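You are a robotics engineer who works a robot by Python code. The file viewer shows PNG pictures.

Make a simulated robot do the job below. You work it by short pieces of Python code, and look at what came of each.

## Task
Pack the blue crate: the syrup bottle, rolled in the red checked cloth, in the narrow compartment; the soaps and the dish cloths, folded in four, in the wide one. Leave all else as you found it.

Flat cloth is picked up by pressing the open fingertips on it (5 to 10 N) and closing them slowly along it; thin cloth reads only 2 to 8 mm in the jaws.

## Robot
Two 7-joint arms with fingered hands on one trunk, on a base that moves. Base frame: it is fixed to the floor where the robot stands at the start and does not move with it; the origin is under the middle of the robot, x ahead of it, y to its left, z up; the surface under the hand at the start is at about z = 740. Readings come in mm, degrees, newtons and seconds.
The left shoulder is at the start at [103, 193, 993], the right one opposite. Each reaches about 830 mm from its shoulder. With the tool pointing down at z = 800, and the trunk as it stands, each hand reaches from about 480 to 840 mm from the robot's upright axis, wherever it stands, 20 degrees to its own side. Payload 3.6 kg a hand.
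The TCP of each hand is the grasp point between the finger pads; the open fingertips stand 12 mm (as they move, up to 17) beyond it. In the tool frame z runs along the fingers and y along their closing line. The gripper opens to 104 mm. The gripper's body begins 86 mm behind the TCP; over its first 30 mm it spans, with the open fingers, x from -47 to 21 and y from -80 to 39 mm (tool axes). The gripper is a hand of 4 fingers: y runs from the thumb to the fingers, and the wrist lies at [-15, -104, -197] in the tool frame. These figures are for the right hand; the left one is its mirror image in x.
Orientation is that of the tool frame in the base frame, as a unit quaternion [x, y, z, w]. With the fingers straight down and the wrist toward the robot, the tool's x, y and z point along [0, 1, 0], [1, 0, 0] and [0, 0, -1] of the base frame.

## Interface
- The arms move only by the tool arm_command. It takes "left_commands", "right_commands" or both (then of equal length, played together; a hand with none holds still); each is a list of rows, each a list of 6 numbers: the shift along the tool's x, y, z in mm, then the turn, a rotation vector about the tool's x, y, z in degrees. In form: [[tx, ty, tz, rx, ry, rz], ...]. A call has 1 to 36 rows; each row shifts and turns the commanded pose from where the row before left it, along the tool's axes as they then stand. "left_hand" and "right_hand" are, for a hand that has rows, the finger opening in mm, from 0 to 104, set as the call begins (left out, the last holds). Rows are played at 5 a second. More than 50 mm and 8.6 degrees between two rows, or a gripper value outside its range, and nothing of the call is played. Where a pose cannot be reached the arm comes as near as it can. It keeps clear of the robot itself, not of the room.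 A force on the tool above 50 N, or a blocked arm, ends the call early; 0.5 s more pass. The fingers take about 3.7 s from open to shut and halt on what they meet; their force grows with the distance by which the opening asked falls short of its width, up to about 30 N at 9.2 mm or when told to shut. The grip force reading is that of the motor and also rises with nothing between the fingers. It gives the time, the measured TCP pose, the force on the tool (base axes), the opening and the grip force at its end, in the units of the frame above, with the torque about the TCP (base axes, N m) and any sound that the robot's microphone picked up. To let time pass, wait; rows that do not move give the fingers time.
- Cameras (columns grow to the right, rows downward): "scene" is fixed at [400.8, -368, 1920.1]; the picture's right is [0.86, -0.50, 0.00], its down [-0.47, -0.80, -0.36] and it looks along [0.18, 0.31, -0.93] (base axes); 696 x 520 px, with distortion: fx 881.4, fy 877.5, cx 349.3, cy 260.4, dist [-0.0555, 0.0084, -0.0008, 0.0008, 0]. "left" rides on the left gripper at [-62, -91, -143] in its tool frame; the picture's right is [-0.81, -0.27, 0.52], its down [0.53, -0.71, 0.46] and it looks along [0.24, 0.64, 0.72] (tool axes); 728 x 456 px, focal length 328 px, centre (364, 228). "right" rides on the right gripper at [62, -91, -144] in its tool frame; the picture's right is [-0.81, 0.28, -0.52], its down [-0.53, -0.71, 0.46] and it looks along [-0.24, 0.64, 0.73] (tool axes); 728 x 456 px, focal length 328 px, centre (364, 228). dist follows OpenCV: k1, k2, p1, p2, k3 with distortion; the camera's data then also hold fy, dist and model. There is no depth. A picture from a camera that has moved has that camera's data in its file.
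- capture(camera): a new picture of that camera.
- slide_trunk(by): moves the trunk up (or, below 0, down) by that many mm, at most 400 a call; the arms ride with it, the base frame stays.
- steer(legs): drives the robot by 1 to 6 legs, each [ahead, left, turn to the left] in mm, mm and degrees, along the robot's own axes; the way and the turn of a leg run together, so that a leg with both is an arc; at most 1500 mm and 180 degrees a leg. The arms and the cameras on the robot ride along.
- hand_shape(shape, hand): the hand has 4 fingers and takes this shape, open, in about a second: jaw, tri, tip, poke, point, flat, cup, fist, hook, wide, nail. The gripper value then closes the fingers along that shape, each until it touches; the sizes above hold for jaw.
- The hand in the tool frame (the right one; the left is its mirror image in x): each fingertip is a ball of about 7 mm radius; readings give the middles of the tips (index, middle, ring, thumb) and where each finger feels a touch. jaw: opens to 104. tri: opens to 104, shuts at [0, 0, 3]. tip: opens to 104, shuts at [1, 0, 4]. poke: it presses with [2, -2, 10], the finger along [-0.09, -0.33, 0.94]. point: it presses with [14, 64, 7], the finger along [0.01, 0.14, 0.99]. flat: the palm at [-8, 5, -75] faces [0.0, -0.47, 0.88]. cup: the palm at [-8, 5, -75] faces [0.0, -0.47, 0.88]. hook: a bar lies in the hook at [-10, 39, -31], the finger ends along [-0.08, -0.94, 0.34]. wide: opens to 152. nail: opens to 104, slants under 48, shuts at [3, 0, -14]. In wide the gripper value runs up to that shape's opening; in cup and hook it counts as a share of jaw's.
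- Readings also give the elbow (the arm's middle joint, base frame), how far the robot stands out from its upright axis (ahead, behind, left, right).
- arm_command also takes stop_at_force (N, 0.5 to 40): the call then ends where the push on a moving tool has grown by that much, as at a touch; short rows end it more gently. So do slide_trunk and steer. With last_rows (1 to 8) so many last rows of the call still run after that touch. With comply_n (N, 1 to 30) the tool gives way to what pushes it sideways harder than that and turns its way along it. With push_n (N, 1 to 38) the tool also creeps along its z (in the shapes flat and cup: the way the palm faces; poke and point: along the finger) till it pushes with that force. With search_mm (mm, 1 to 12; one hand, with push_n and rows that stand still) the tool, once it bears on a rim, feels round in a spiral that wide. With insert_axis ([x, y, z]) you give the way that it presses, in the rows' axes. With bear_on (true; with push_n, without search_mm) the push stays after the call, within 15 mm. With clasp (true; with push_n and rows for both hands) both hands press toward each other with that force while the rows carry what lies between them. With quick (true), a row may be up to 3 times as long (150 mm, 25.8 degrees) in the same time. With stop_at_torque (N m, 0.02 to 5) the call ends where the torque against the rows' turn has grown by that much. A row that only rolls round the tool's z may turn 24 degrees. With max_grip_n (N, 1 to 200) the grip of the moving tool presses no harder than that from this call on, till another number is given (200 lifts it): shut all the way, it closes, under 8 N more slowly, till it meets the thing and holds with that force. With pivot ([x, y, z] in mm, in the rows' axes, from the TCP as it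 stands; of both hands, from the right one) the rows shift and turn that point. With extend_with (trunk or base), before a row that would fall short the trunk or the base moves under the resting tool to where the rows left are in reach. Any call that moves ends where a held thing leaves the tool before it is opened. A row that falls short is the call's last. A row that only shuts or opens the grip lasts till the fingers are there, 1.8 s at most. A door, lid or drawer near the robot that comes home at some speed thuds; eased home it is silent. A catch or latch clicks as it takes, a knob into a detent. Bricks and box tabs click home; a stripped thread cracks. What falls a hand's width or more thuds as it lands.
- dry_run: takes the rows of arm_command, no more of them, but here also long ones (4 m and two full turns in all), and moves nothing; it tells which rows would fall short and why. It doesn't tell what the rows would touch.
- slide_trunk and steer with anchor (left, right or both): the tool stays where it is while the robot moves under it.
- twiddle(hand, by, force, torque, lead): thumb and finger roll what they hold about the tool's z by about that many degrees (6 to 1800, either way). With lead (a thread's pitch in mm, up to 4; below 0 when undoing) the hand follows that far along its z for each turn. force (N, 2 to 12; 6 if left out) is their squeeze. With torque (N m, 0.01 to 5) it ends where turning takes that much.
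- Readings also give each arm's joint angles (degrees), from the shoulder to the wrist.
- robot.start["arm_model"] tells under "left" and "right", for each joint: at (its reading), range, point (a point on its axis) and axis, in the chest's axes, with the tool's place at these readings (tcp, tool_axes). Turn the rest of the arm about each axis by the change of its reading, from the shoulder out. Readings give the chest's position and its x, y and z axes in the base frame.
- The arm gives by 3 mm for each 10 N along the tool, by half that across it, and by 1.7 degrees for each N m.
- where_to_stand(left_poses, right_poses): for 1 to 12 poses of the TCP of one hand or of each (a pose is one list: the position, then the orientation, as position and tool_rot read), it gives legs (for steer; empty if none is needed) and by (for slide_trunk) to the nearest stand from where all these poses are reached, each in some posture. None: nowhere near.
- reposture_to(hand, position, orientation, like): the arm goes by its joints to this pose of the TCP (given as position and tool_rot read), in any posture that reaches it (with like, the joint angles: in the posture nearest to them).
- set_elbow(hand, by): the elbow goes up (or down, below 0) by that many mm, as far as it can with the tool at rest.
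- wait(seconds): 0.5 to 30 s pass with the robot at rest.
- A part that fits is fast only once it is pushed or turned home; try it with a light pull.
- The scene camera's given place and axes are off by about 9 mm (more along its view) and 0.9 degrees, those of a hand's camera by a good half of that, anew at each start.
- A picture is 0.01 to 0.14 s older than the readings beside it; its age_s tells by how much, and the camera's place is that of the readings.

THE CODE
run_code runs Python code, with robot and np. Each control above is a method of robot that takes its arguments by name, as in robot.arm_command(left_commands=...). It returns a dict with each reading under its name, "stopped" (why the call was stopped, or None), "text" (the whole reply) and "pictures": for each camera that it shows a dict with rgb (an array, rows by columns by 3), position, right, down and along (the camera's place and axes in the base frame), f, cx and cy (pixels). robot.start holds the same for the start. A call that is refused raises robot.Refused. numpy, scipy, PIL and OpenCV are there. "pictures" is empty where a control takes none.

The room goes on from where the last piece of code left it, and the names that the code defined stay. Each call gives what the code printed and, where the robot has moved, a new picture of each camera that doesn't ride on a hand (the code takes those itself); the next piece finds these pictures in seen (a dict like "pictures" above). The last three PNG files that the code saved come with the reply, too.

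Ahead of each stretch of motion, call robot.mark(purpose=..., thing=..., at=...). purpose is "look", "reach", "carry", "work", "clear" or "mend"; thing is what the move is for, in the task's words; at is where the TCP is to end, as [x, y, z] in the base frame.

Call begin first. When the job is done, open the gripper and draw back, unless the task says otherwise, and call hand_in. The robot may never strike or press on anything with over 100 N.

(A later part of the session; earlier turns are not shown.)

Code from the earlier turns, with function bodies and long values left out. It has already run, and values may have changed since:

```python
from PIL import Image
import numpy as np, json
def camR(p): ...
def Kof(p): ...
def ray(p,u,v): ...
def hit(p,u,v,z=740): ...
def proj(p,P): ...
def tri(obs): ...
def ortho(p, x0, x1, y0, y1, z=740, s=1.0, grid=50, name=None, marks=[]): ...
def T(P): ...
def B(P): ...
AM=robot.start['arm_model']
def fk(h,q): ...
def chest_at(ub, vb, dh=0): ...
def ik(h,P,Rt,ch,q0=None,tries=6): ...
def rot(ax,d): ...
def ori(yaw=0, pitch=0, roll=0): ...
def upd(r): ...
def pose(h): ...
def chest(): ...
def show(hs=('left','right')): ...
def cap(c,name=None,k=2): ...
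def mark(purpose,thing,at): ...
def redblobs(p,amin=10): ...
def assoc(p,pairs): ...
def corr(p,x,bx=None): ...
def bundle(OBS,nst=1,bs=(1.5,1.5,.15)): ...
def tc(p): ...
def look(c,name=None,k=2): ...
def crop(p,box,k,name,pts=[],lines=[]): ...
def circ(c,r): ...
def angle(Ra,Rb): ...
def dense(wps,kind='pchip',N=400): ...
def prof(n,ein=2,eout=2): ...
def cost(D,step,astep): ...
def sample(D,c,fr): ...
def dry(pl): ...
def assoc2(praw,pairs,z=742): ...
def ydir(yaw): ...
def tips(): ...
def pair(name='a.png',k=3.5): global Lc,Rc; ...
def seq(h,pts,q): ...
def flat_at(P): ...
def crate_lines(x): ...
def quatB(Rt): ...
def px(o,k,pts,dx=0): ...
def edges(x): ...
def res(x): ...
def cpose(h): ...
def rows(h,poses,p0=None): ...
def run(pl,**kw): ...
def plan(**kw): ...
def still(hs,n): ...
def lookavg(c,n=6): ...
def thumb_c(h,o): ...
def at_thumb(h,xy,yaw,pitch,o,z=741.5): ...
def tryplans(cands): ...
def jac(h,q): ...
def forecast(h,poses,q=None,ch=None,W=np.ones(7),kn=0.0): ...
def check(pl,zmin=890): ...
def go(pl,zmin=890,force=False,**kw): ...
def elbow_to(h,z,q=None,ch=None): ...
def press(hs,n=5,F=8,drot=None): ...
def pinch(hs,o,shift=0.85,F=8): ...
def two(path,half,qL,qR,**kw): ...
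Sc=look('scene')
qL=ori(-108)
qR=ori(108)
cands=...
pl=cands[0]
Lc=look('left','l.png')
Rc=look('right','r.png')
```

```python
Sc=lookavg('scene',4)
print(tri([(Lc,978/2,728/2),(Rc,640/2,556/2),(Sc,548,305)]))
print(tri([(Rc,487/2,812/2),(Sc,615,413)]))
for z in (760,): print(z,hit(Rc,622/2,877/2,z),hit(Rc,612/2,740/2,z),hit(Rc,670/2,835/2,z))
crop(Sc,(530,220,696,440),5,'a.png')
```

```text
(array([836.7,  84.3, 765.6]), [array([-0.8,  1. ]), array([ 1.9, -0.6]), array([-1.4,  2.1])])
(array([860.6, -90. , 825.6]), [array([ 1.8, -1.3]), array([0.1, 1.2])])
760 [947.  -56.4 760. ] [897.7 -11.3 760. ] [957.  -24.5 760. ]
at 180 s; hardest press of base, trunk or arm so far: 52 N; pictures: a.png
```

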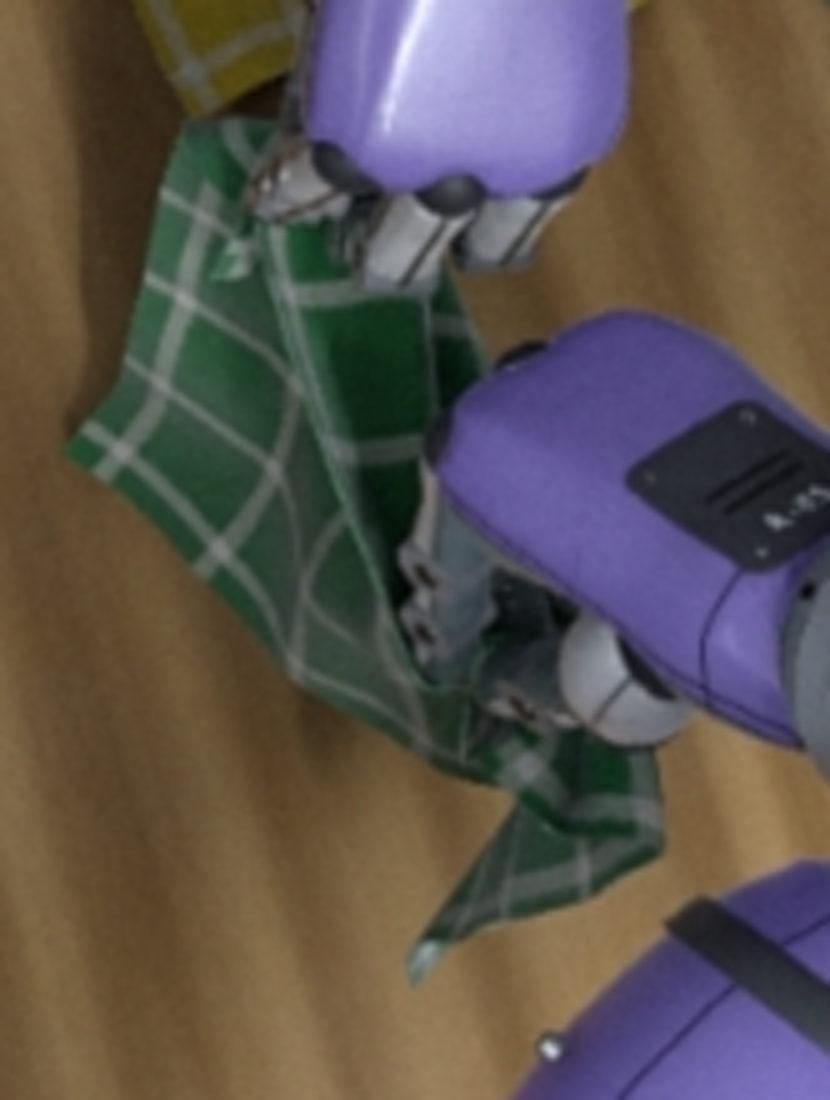

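```python
pts=[(820,968,105),(765,900,100),(705,825,94),(665,778,90),(655,759,90)]
pl=plan(left=[([u,68,z],ori(-y)) for u,z,y in pts],right=[([u,-47,z],ori(y)) for u,z,y in pts],step=26,ein=2,eout=3)
mark('mend','green dish cloth',[655,68,759])
r=go(pl)
Sc=look('scene')
ortho(Sc,600,1000,-170,200,z=742,s=2.5,name='a.png');pair('b.png')
```

```text
>> left joints allow a turn about the tool's z of: [190.0, -30.0] | right joints allow a turn about the tool's z of: [30.0, -190.0] | hardest press of base, trunk or arm so far: 52 N | stops so far: 1
t 183.1 stopped None base [269.6, -51.3, -17.0] chest [ 358.3   28.1 1010. ]
  left [653.8  68.4 756.8] z [  -0.   -0. -100.] y [  -0. -100.    0.] F [-0.2  0.   0.4] open 0.0 grip 29.8 q [113.7  52.6 -83.4 131.3  88.9 -55.8 -14.2] elb [582.9 450.1 948. ]
  right [655.9 -47.2 756.7] z [   0.    0. -100.] y [ -1. 100.   0.] F [0.5 0.1 0.4] open 0.0 grip 30.3 q [127.3  58.4 -98.6 131.2  97.6 -48.4 -23.9] elb [ 559.3 -416.7  991. ]
   forecast left [113.6  52.4 -81.9 131.5  89.2 -57.1 -13.6] [584.9 448.9 944.4]
   forecast right [129.1  58.5 -99.3 131.8  98.  -48.3 -22.6] [ 559.9 -416.7  992.6]
at 183 s; hardest press of base, trunk or arm so far: 52 N; pictures: scene, a.png, b.png
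```

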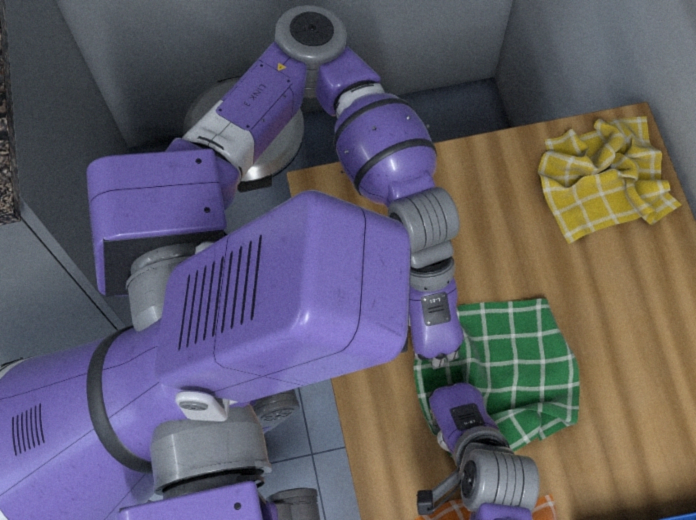

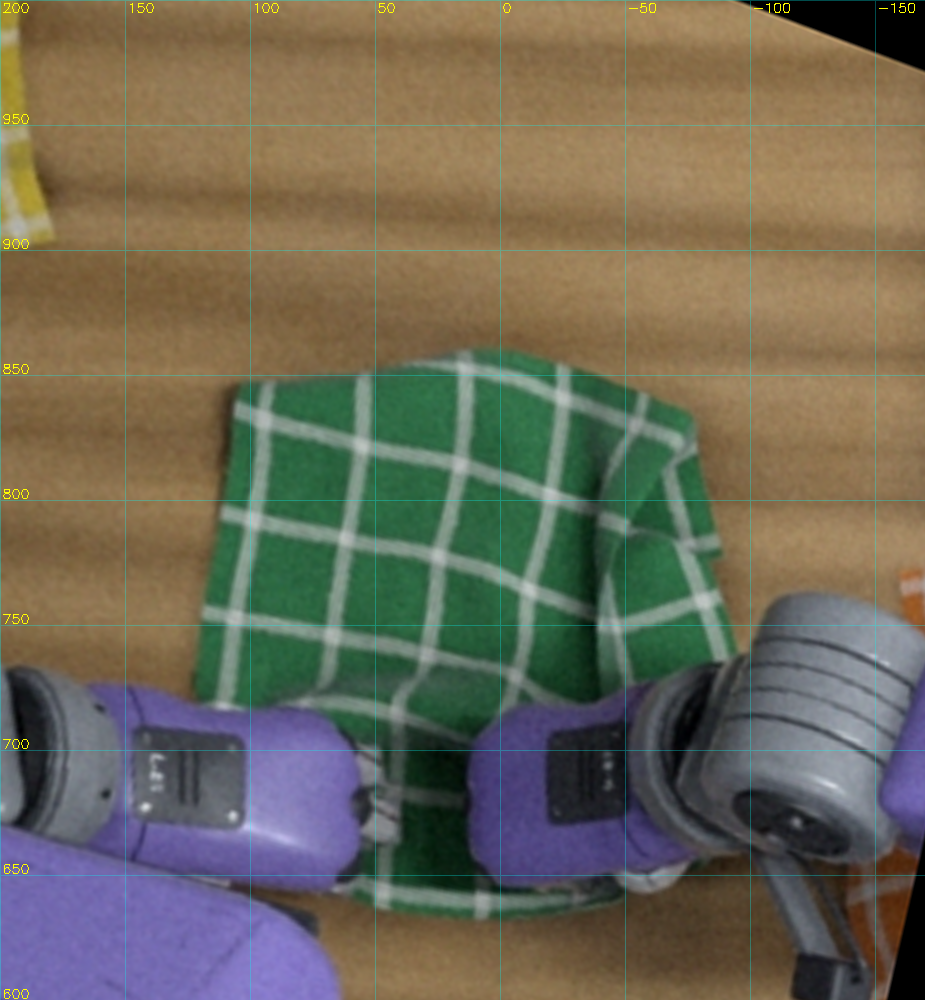

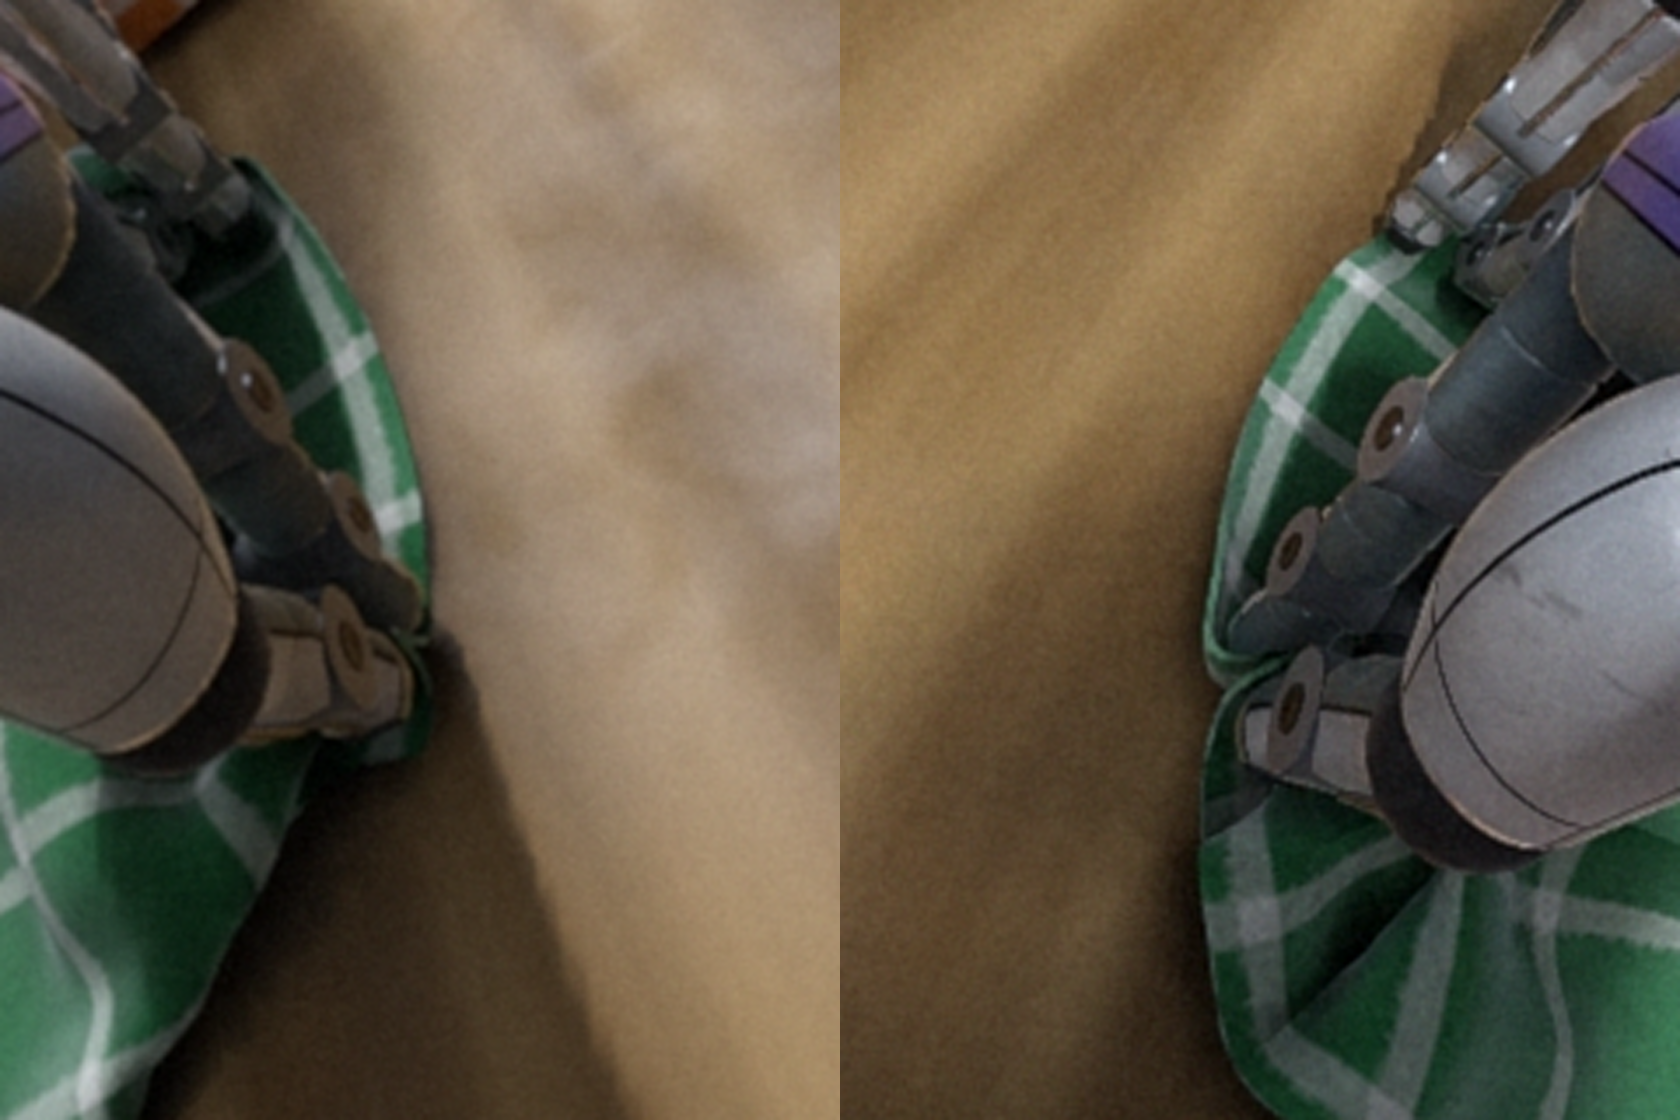

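```python
Sc=lookavg('scene',8)
ortho(Sc,700,900,-130,150,z=742,s=5,grid=20,name='a.png')
Lc=look('left','l.png');Rc=look('right','r.png')
```

```text
at 183 s; hardest press of base, trunk or arm so far: 52 N; pictures: a.png, l.png, r.png
```

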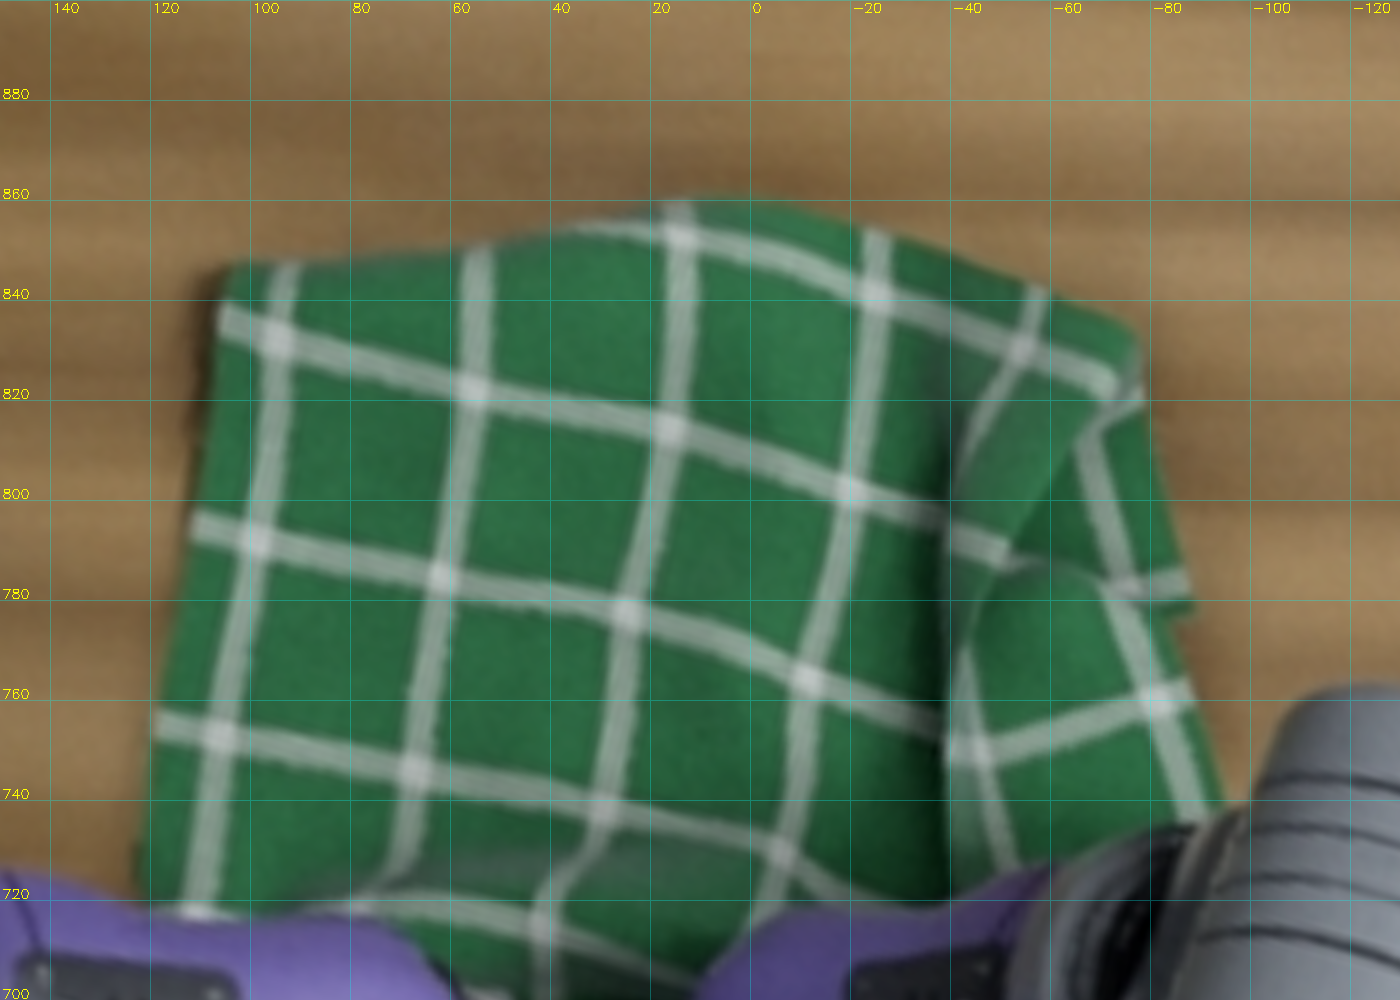

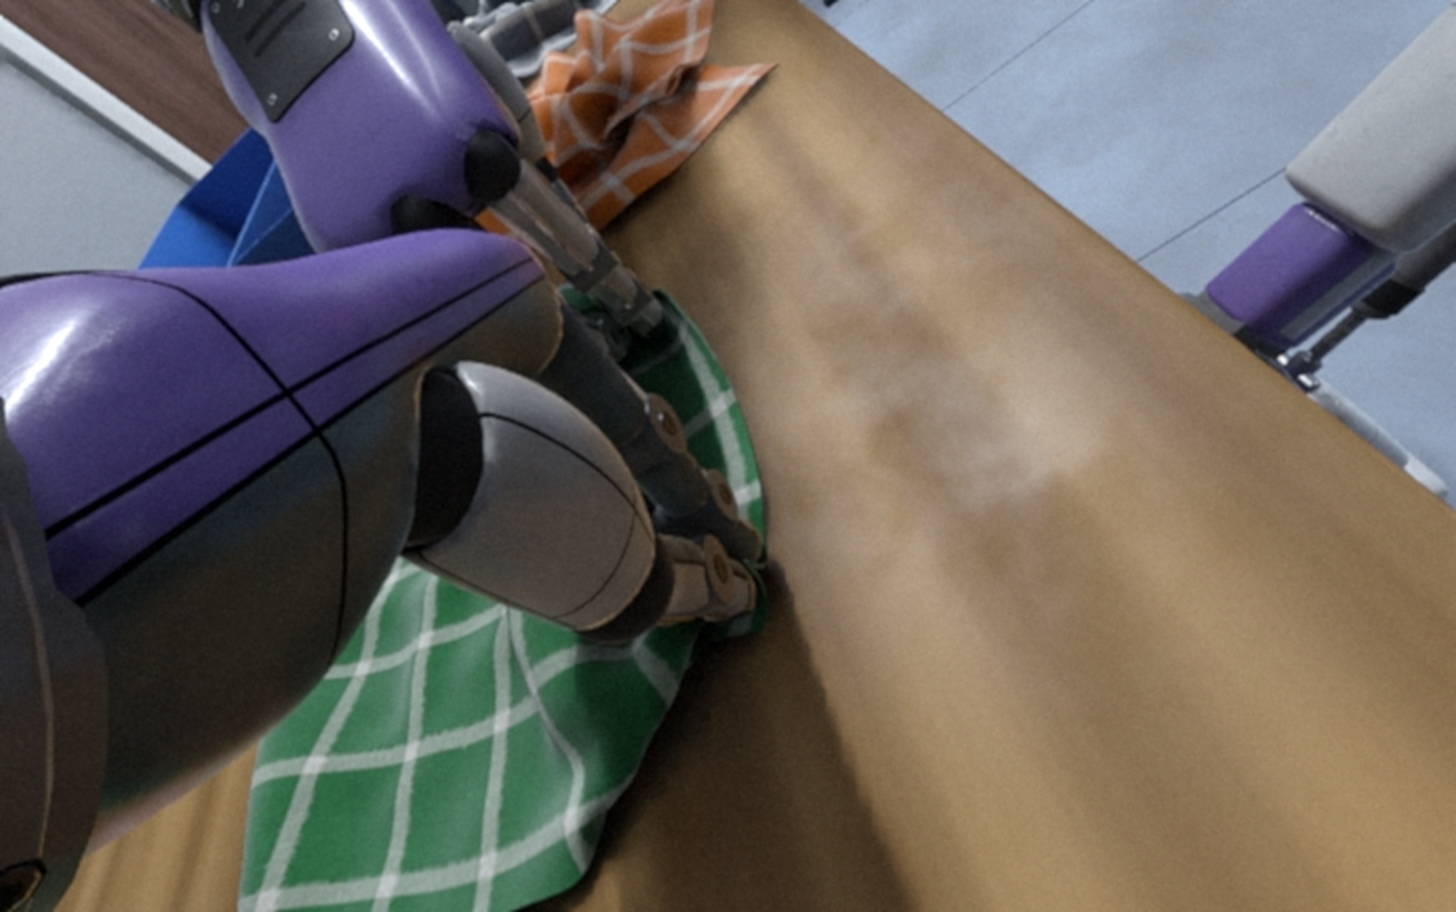

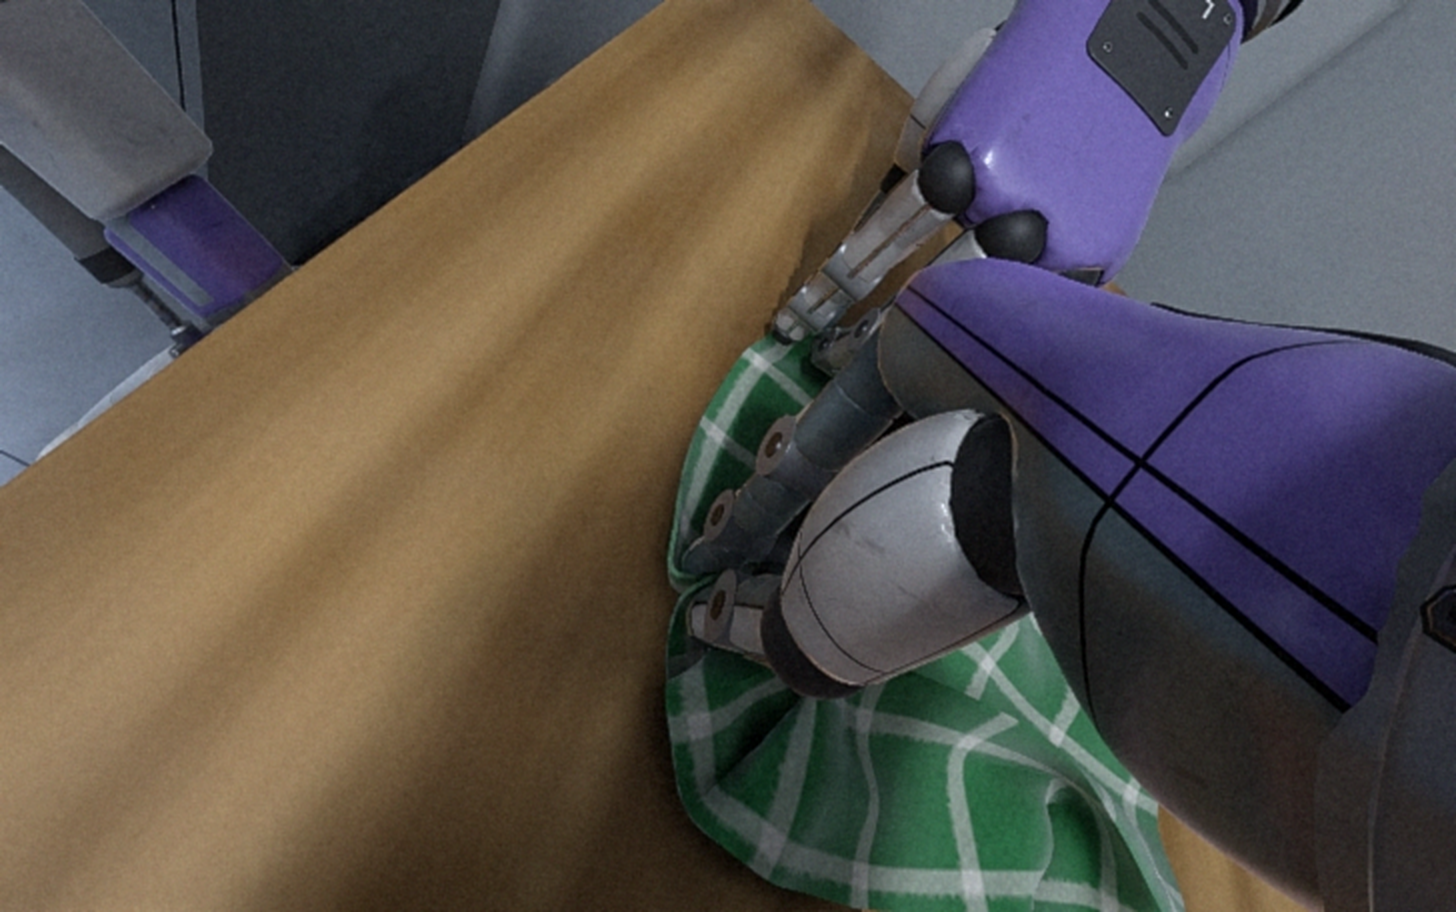

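```python
import inspect
show()
S=lookavg('scene',4)
ortho(S,500,1120,-420,400,s=1.5,name='a.png')
Lc=look('left');Rc=look('right')
Image.fromarray(np.vstack([Lc['rgb'],Rc['rgb']])).resize((1092,1368)).save('b.png')
Image.fromarray(S['rgb']).resize((1392,1040)).save('c.png')
```

```text
t 183.1 stopped None base [269.6, -51.3, -17.0] chest [ 358.3   28.1 1010. ]
  left [653.8  68.4 756.8] z [  -0.   -0. -100.] y [  -0. -100.    0.] F [-0.2  0.   0.4] open 0.0 grip 29.8 q [113.7  52.6 -83.4 131.3  88.9 -55.8 -14.2] elb [582.9 450.1 948. ]
  right [655.9 -47.2 756.7] z [   0.    0. -100.] y [ -1. 100.   0.] F [0.5 0.1 0.4] open 0.0 grip 30.3 q [127.3  58.4 -98.6 131.2  97.6 -48.4 -23.9] elb [ 559.3 -416.7  991. ]
at 183 s; hardest press of base, trunk or arm so far: 52 N; pictures: a.png, b.png, c.png
```

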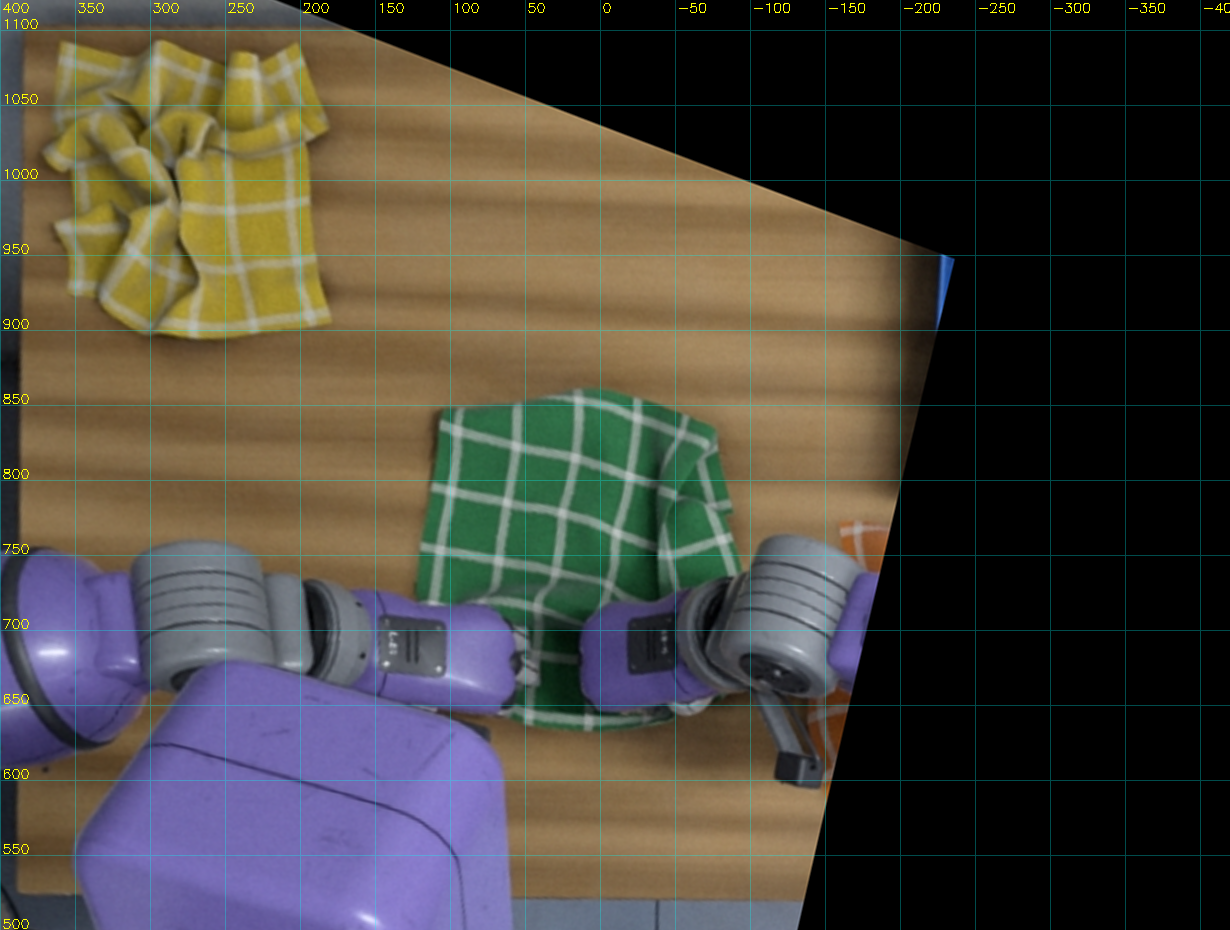

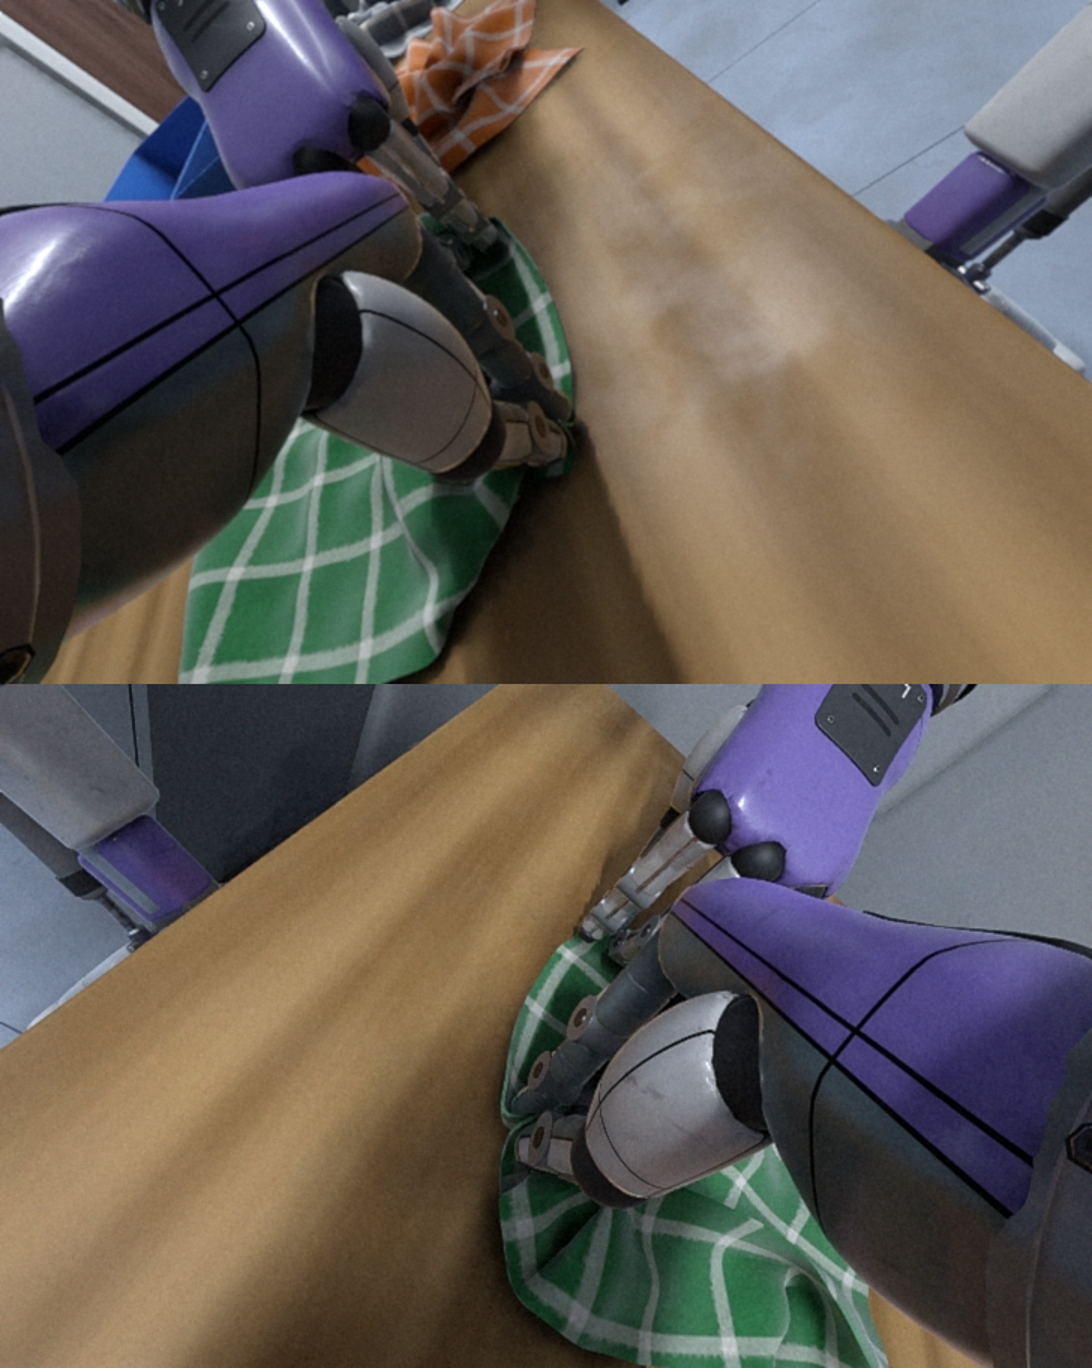

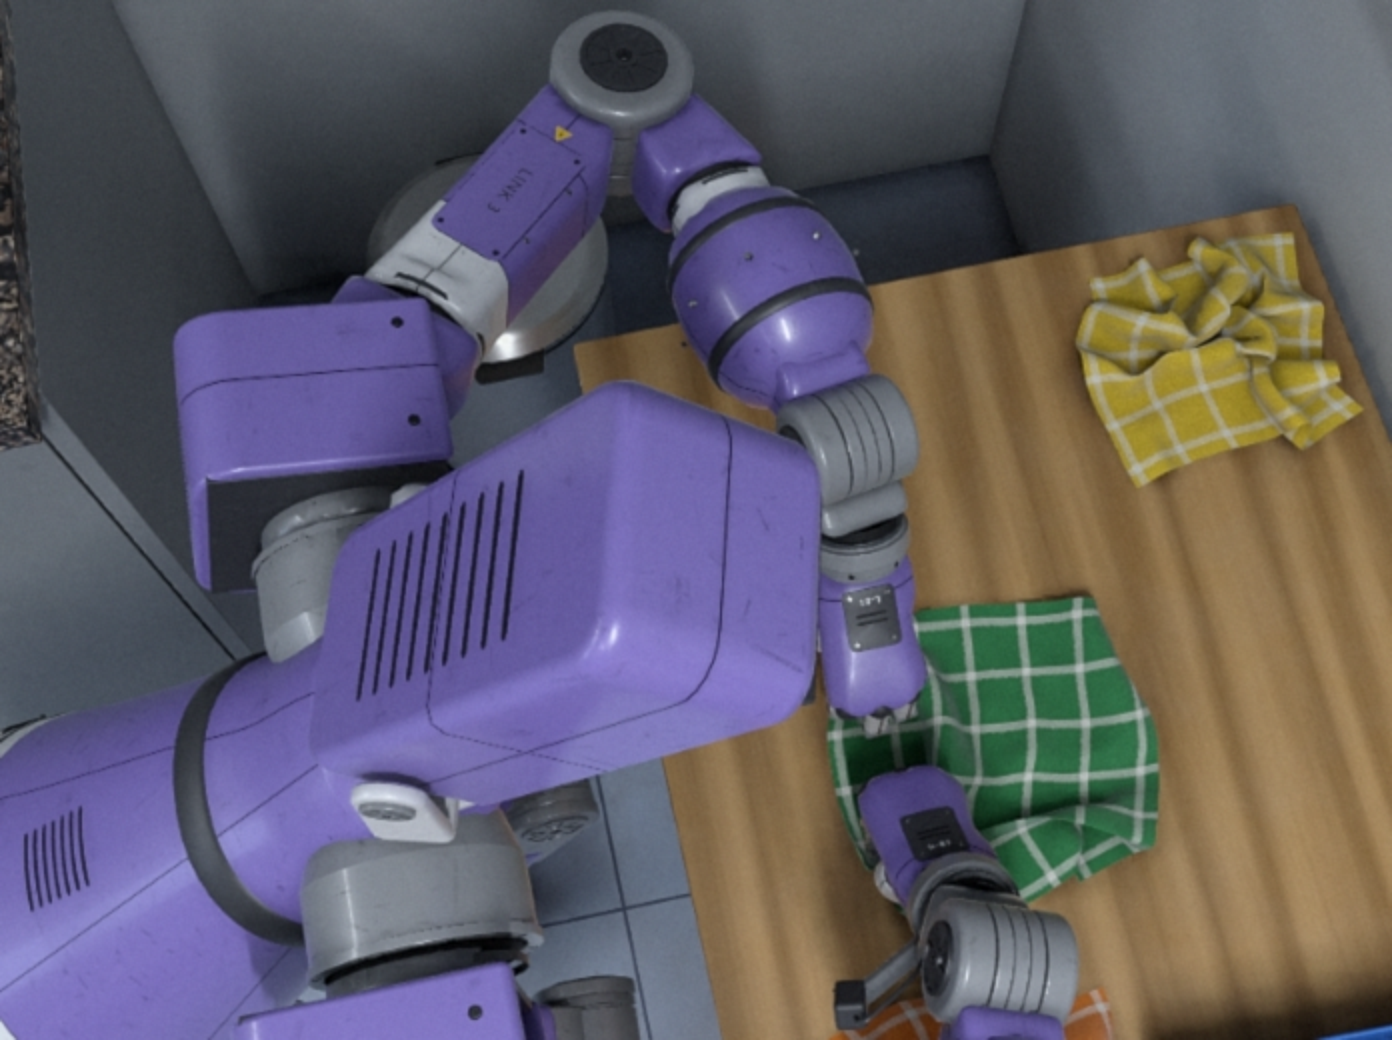

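```python
print(AM['right']['range'])
for u in (630,610,590):
    for roll in (0,15,25):
        qL=rot([0,1,0],roll)@ori(-90,0); qR=rot([0,1,0],roll)@ori(90,0)
        pl=plan(left=[([u,70,790],qL)],right=[([u,-49,790],qR)],step=20)
        try:
            i=check(pl); print(u,roll,'ok',qR[:,2],[ (np.round(v[0]),np.round(v[1])) for v in i.values()])
        except Exception as e: print(u,roll,str(e)[:150])
ortho(S,600,900,-150,170,s=4,name='a.png')
```

```text
[[-66.0, 170.0], [-23.0, 147.0], [-147.0, 147.0], [2.0, 144.0], [-164.0, 164.0], [-115.0, 115.0], [-172.0, 172.0]]
630 0 ok [ 0.  0. -1.] [(array([117.,  54., -81., 137.,  91., -58.,  -9.]), array([580., 456., 964.])), (array([132.,  61., -96., 138., 100., -51., -18.]), array([ 547., -425., 1005.]))]
630 15 ok [-0.3  0.  -1. ] [(array([116.,  51., -80., 126., 108., -63., -15.]), array([591., 444., 956.])), (array([129.,  57., -95., 126., 117., -57., -25.]), array([ 566., -411.,  998.]))]
630 25 ok [-0.4  0.  -0.9] [(array([114.,  48., -80., 119., 117., -67., -18.]), array([599., 434., 948.])), (array([127.,  54., -95., 119., 126., -62., -28.]), array([ 579., -401.,  990.]))]
610 0 left forecast: margins [ 52.6  75.7  63.9   2.6  74.8  57.  159.1] elbow zmin 951 j2max 55 end (array([117.4,  55.1, -81. , 141.4,  89.2, -58. ,  -4.7
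610 15 ok [-0.3  0.  -1. ] [(array([116.,  52., -81., 131., 106., -61., -12.]), array([586., 449., 957.])), (array([129.,  59., -96., 131., 115., -56., -23.]), array([ 558., -417.,  998.]))]
610 25 ok [-0.4  0.  -0.9] [(array([114.,  50., -81., 123., 115., -65., -16.]), array([593., 440., 948.])), (array([127.,  56., -96., 123., 124., -61., -26.]), array([ 571., -407.,  991.]))]
590 0 left forecast: margins [ 52.8  75.8  63.9  -1.5  75.2  57.1 159.2] elbow zmin 951 j2max 56 end (array([117.2,  55.8, -81.2, 145.5,  86.8, -57.9,  -0.6
590 15 ok [-0.3  0.  -1. ] [(array([116.,  54., -81., 135., 104., -60.,  -9.]), array([581., 453., 957.])), (array([129.,  60., -96., 135., 113., -55., -20.]), array([ 551., -422.,  999.]))]
590 25 ok [-0.4  0.  -0.9] [(array([114.,  52., -81., 128., 114., -63., -13.]), array([587., 446., 948.])), (array([127.,  58., -96., 128., 123., -59., -24.]), array([ 563., -414.,  991.]))]
at 183 s; hardest press of base, trunk or arm so far: 52 N; pictures: a.png
```

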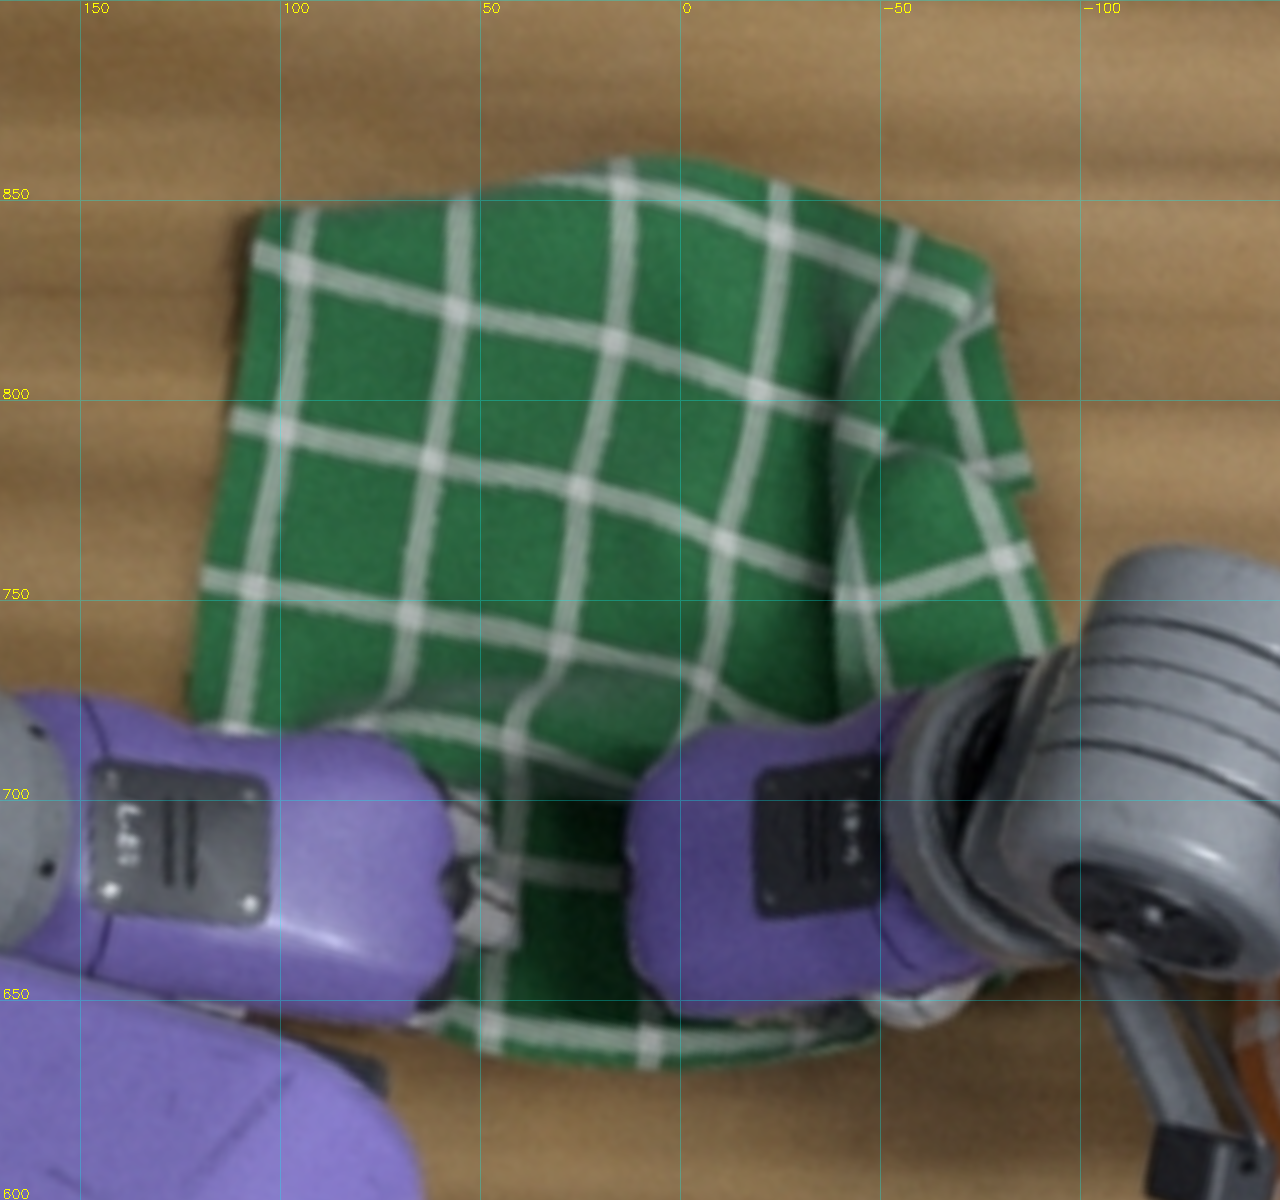

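```python
qL=rot([0,1,0],15)@ori(-90,0); qR=rot([0,1,0],15)@ori(90,0)
mark('work','green dish cloth',[600,-49,785])
pl=plan(left=[([600,71,785],qL)],right=[([600,-49,785],qR)],step=20)
go(pl)
S=lookavg('scene',4)
ortho(S,540,900,-170,190,s=3,name='a.png')
Lc=look('left');Rc=look('right')
Image.fromarray(np.vstack([Lc['rgb'],Rc['rgb']])).resize((1092,1368)).save('b.png')
```

```text
>> left joints allow a turn about the tool's z of: [190.0, -30.0] | right joints allow a turn about the tool's z of: [30.0, -180.0] | hardest press of base, trunk or arm so far: 52 N | stops so far: 1
t 184.8 stopped None base [269.6, -51.3, -17.0] chest [ 358.3   28.1 1010. ]
  left [598.7  72.  782.8] z [-26.  -1. -97.] y [  -0. -100.    1.] F [ 0.3 -1.6  0. ] open 0.0 grip 30.3 q [113.8  53.6 -80.4 132.8 104.5 -60.4 -11.6] elb [579.8 453.3 951. ]
  right [601.2 -49.7 783.5] z [-26.  -0. -97.] y [ -0. 100.  -0.] F [ 0.1  1.1 -0.3] open 0.0 grip 29.8 q [127.5  59.4 -95.5 132.5 113.  -55.5 -21.6] elb [ 554.8 -419.1  993. ]
   forecast left [115.   53.2 -81.1 132.7 104.7 -60.3 -11. ] [582.  452.1 954.7]
   forecast right [128.7  59.5 -96.5 132.9 113.3 -54.8 -21.5] [ 554.9 -419.7  996.6]
at 185 s; hardest press of base, trunk or arm so far: 52 N; pictures: scene, a.png, b.png
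```

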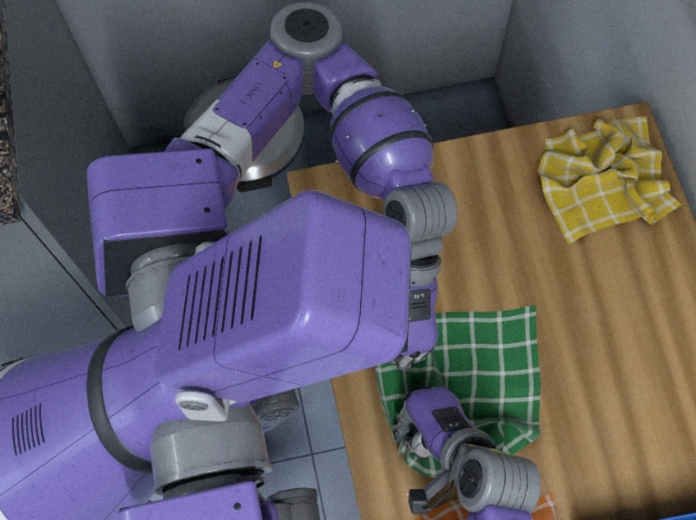

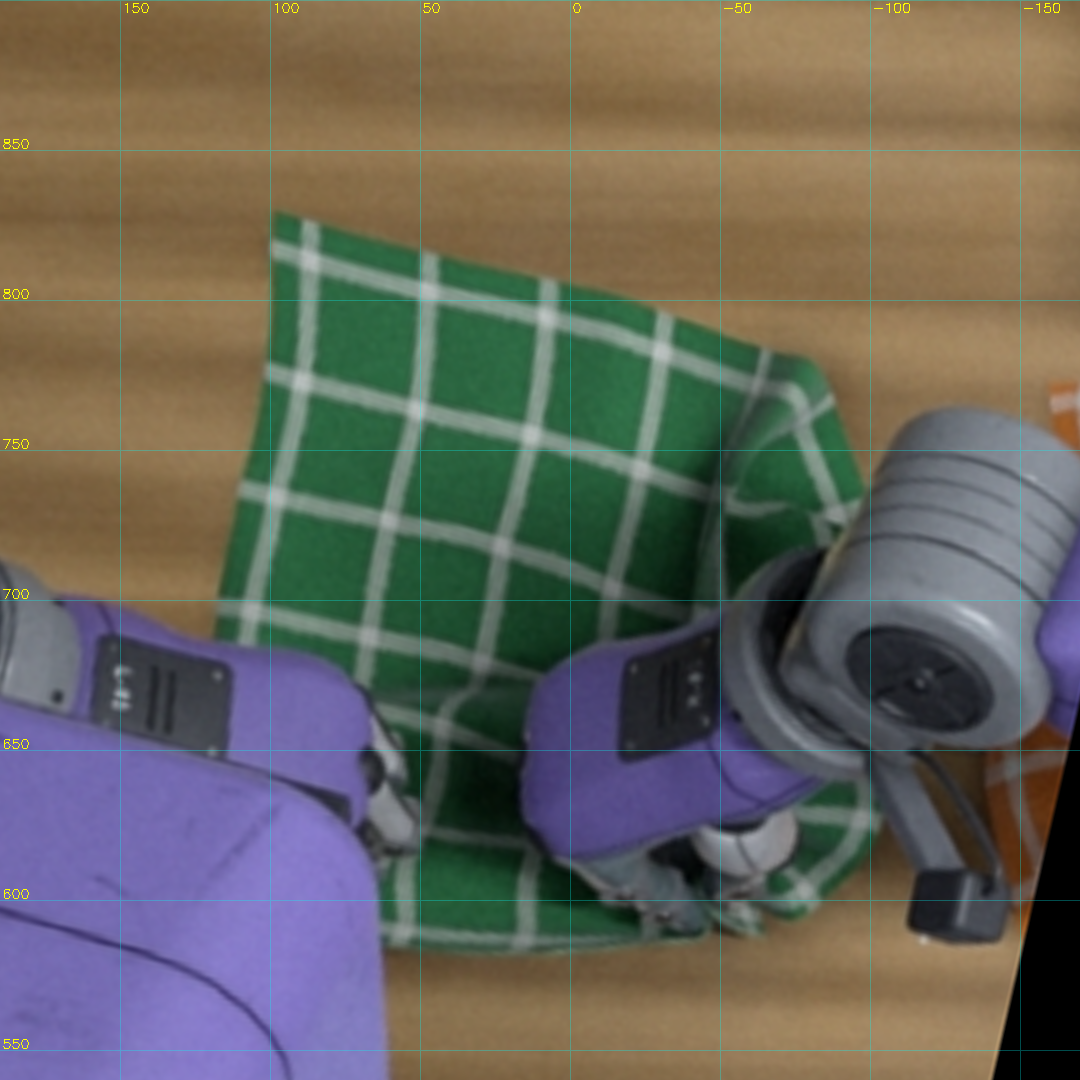

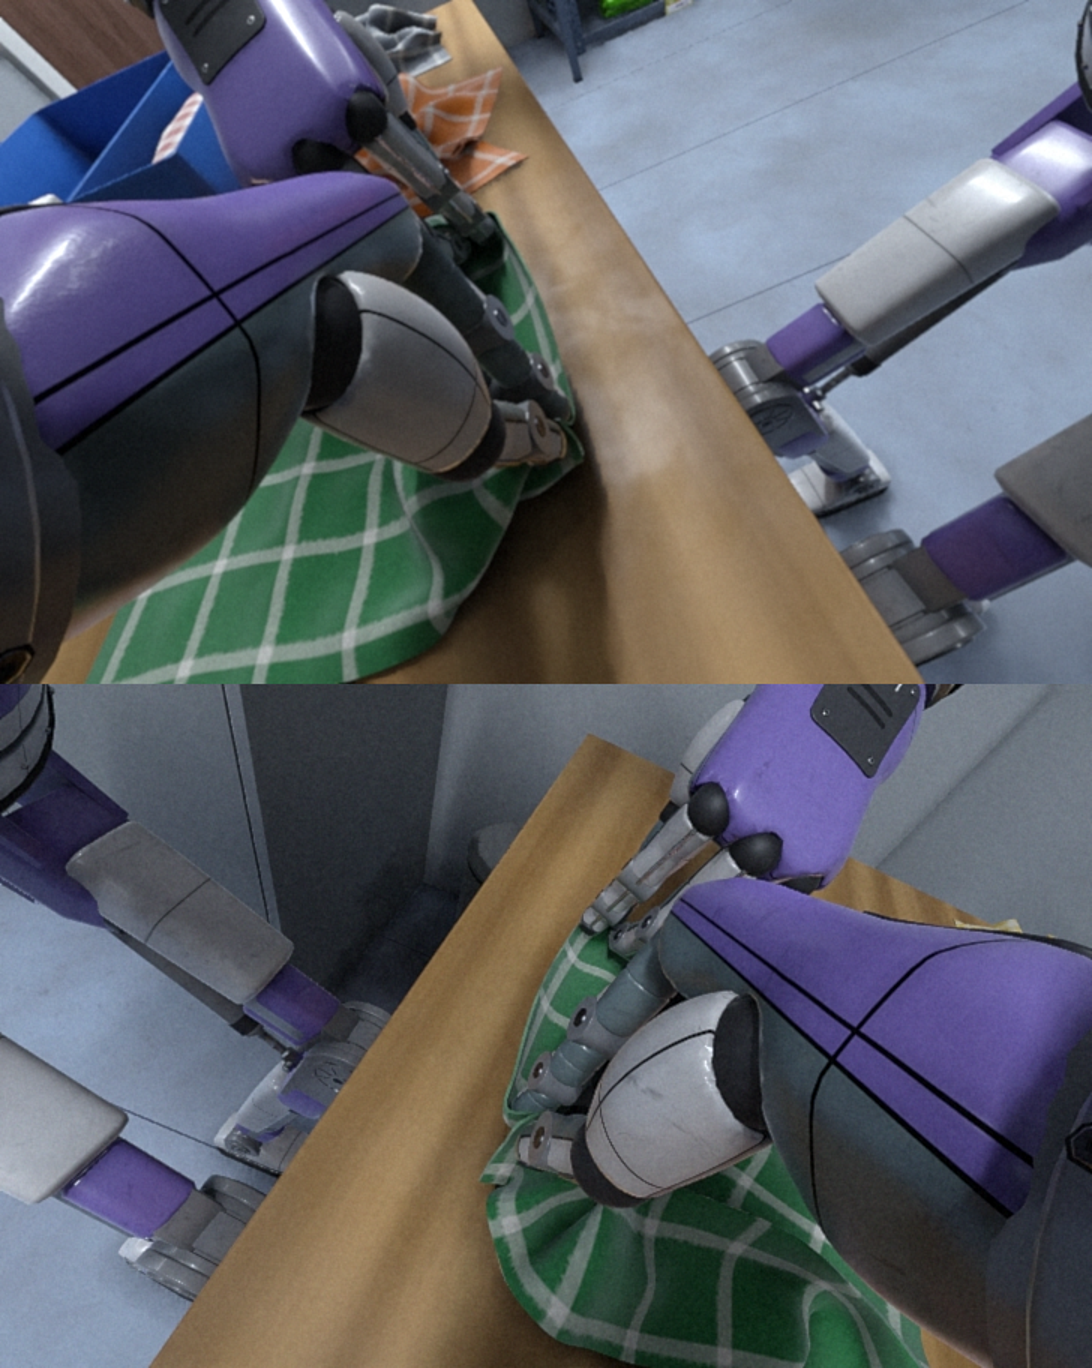

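```python
mark('clear','green dish cloth',[600,-90,815])
pl=plan(left=[([598,100,788],qL),([600,118,815],qL)],right=[([598,-78,788],qR),([600,-96,815],qR)],n=10,ein=3)
go(pl,lh=44,rh=44)
S=lookavg('scene',4)
ortho(S,520,900,-190,210,s=2.8,name='a.png')
Lc=look('left');Rc=look('right')
Image.fromarray(np.vstack([Lc['rgb'],Rc['rgb']])).resize((1092,1368)).save('b.png')
Image.fromarray(np.hstack([ortho(Lc,520,880,-190,210,s=2),ortho(Rc,520,880,-190,210,s=2)])).save('c.png')
```

```text
>> left joints allow a turn about the tool's z of: [180.0, -20.0] | right joints allow a turn about the tool's z of: [30.0, -180.0] | hardest press of base, trunk or arm so far: 52 N | stops so far: 1
t 187.6 stopped None base [269.6, -51.3, -17.0] chest [ 358.5   28.2 1008.8]
  left [599.3 119.1 812.9] z [-26.  -0. -97.] y [  -0. -100.    1.] F [ 0.4 -0.3 -0.3] open 45.2 grip 0.2 q [117.1  63.  -77.1 133.7 114.8 -65.  -19.3] elb [542.  484.6 971. ]
  right [601.6 -96.5 813.4] z [-26.  -0. -97.] y [ -0. 100.  -0.] F [-0.1 -0.   0.1] open 43.9 grip 0.0 q [131.6  68.5 -93.1 132.4 121.7 -63.  -29.3] elb [ 512.7 -445.6 1003. ]
   forecast left [116.5  62.5 -76.1 133.7 114.2 -65.6 -18.4] [543.9 483.3 970.6]
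   forecast right [130.7  68.7 -92.1 132.7 121.4 -63.1 -28.9] [ 511.6 -445.6 1003.1]
at 188 s; hardest press of base, trunk or arm so far: 52 N; pictures: scene, a.png, b.png, c.png
```

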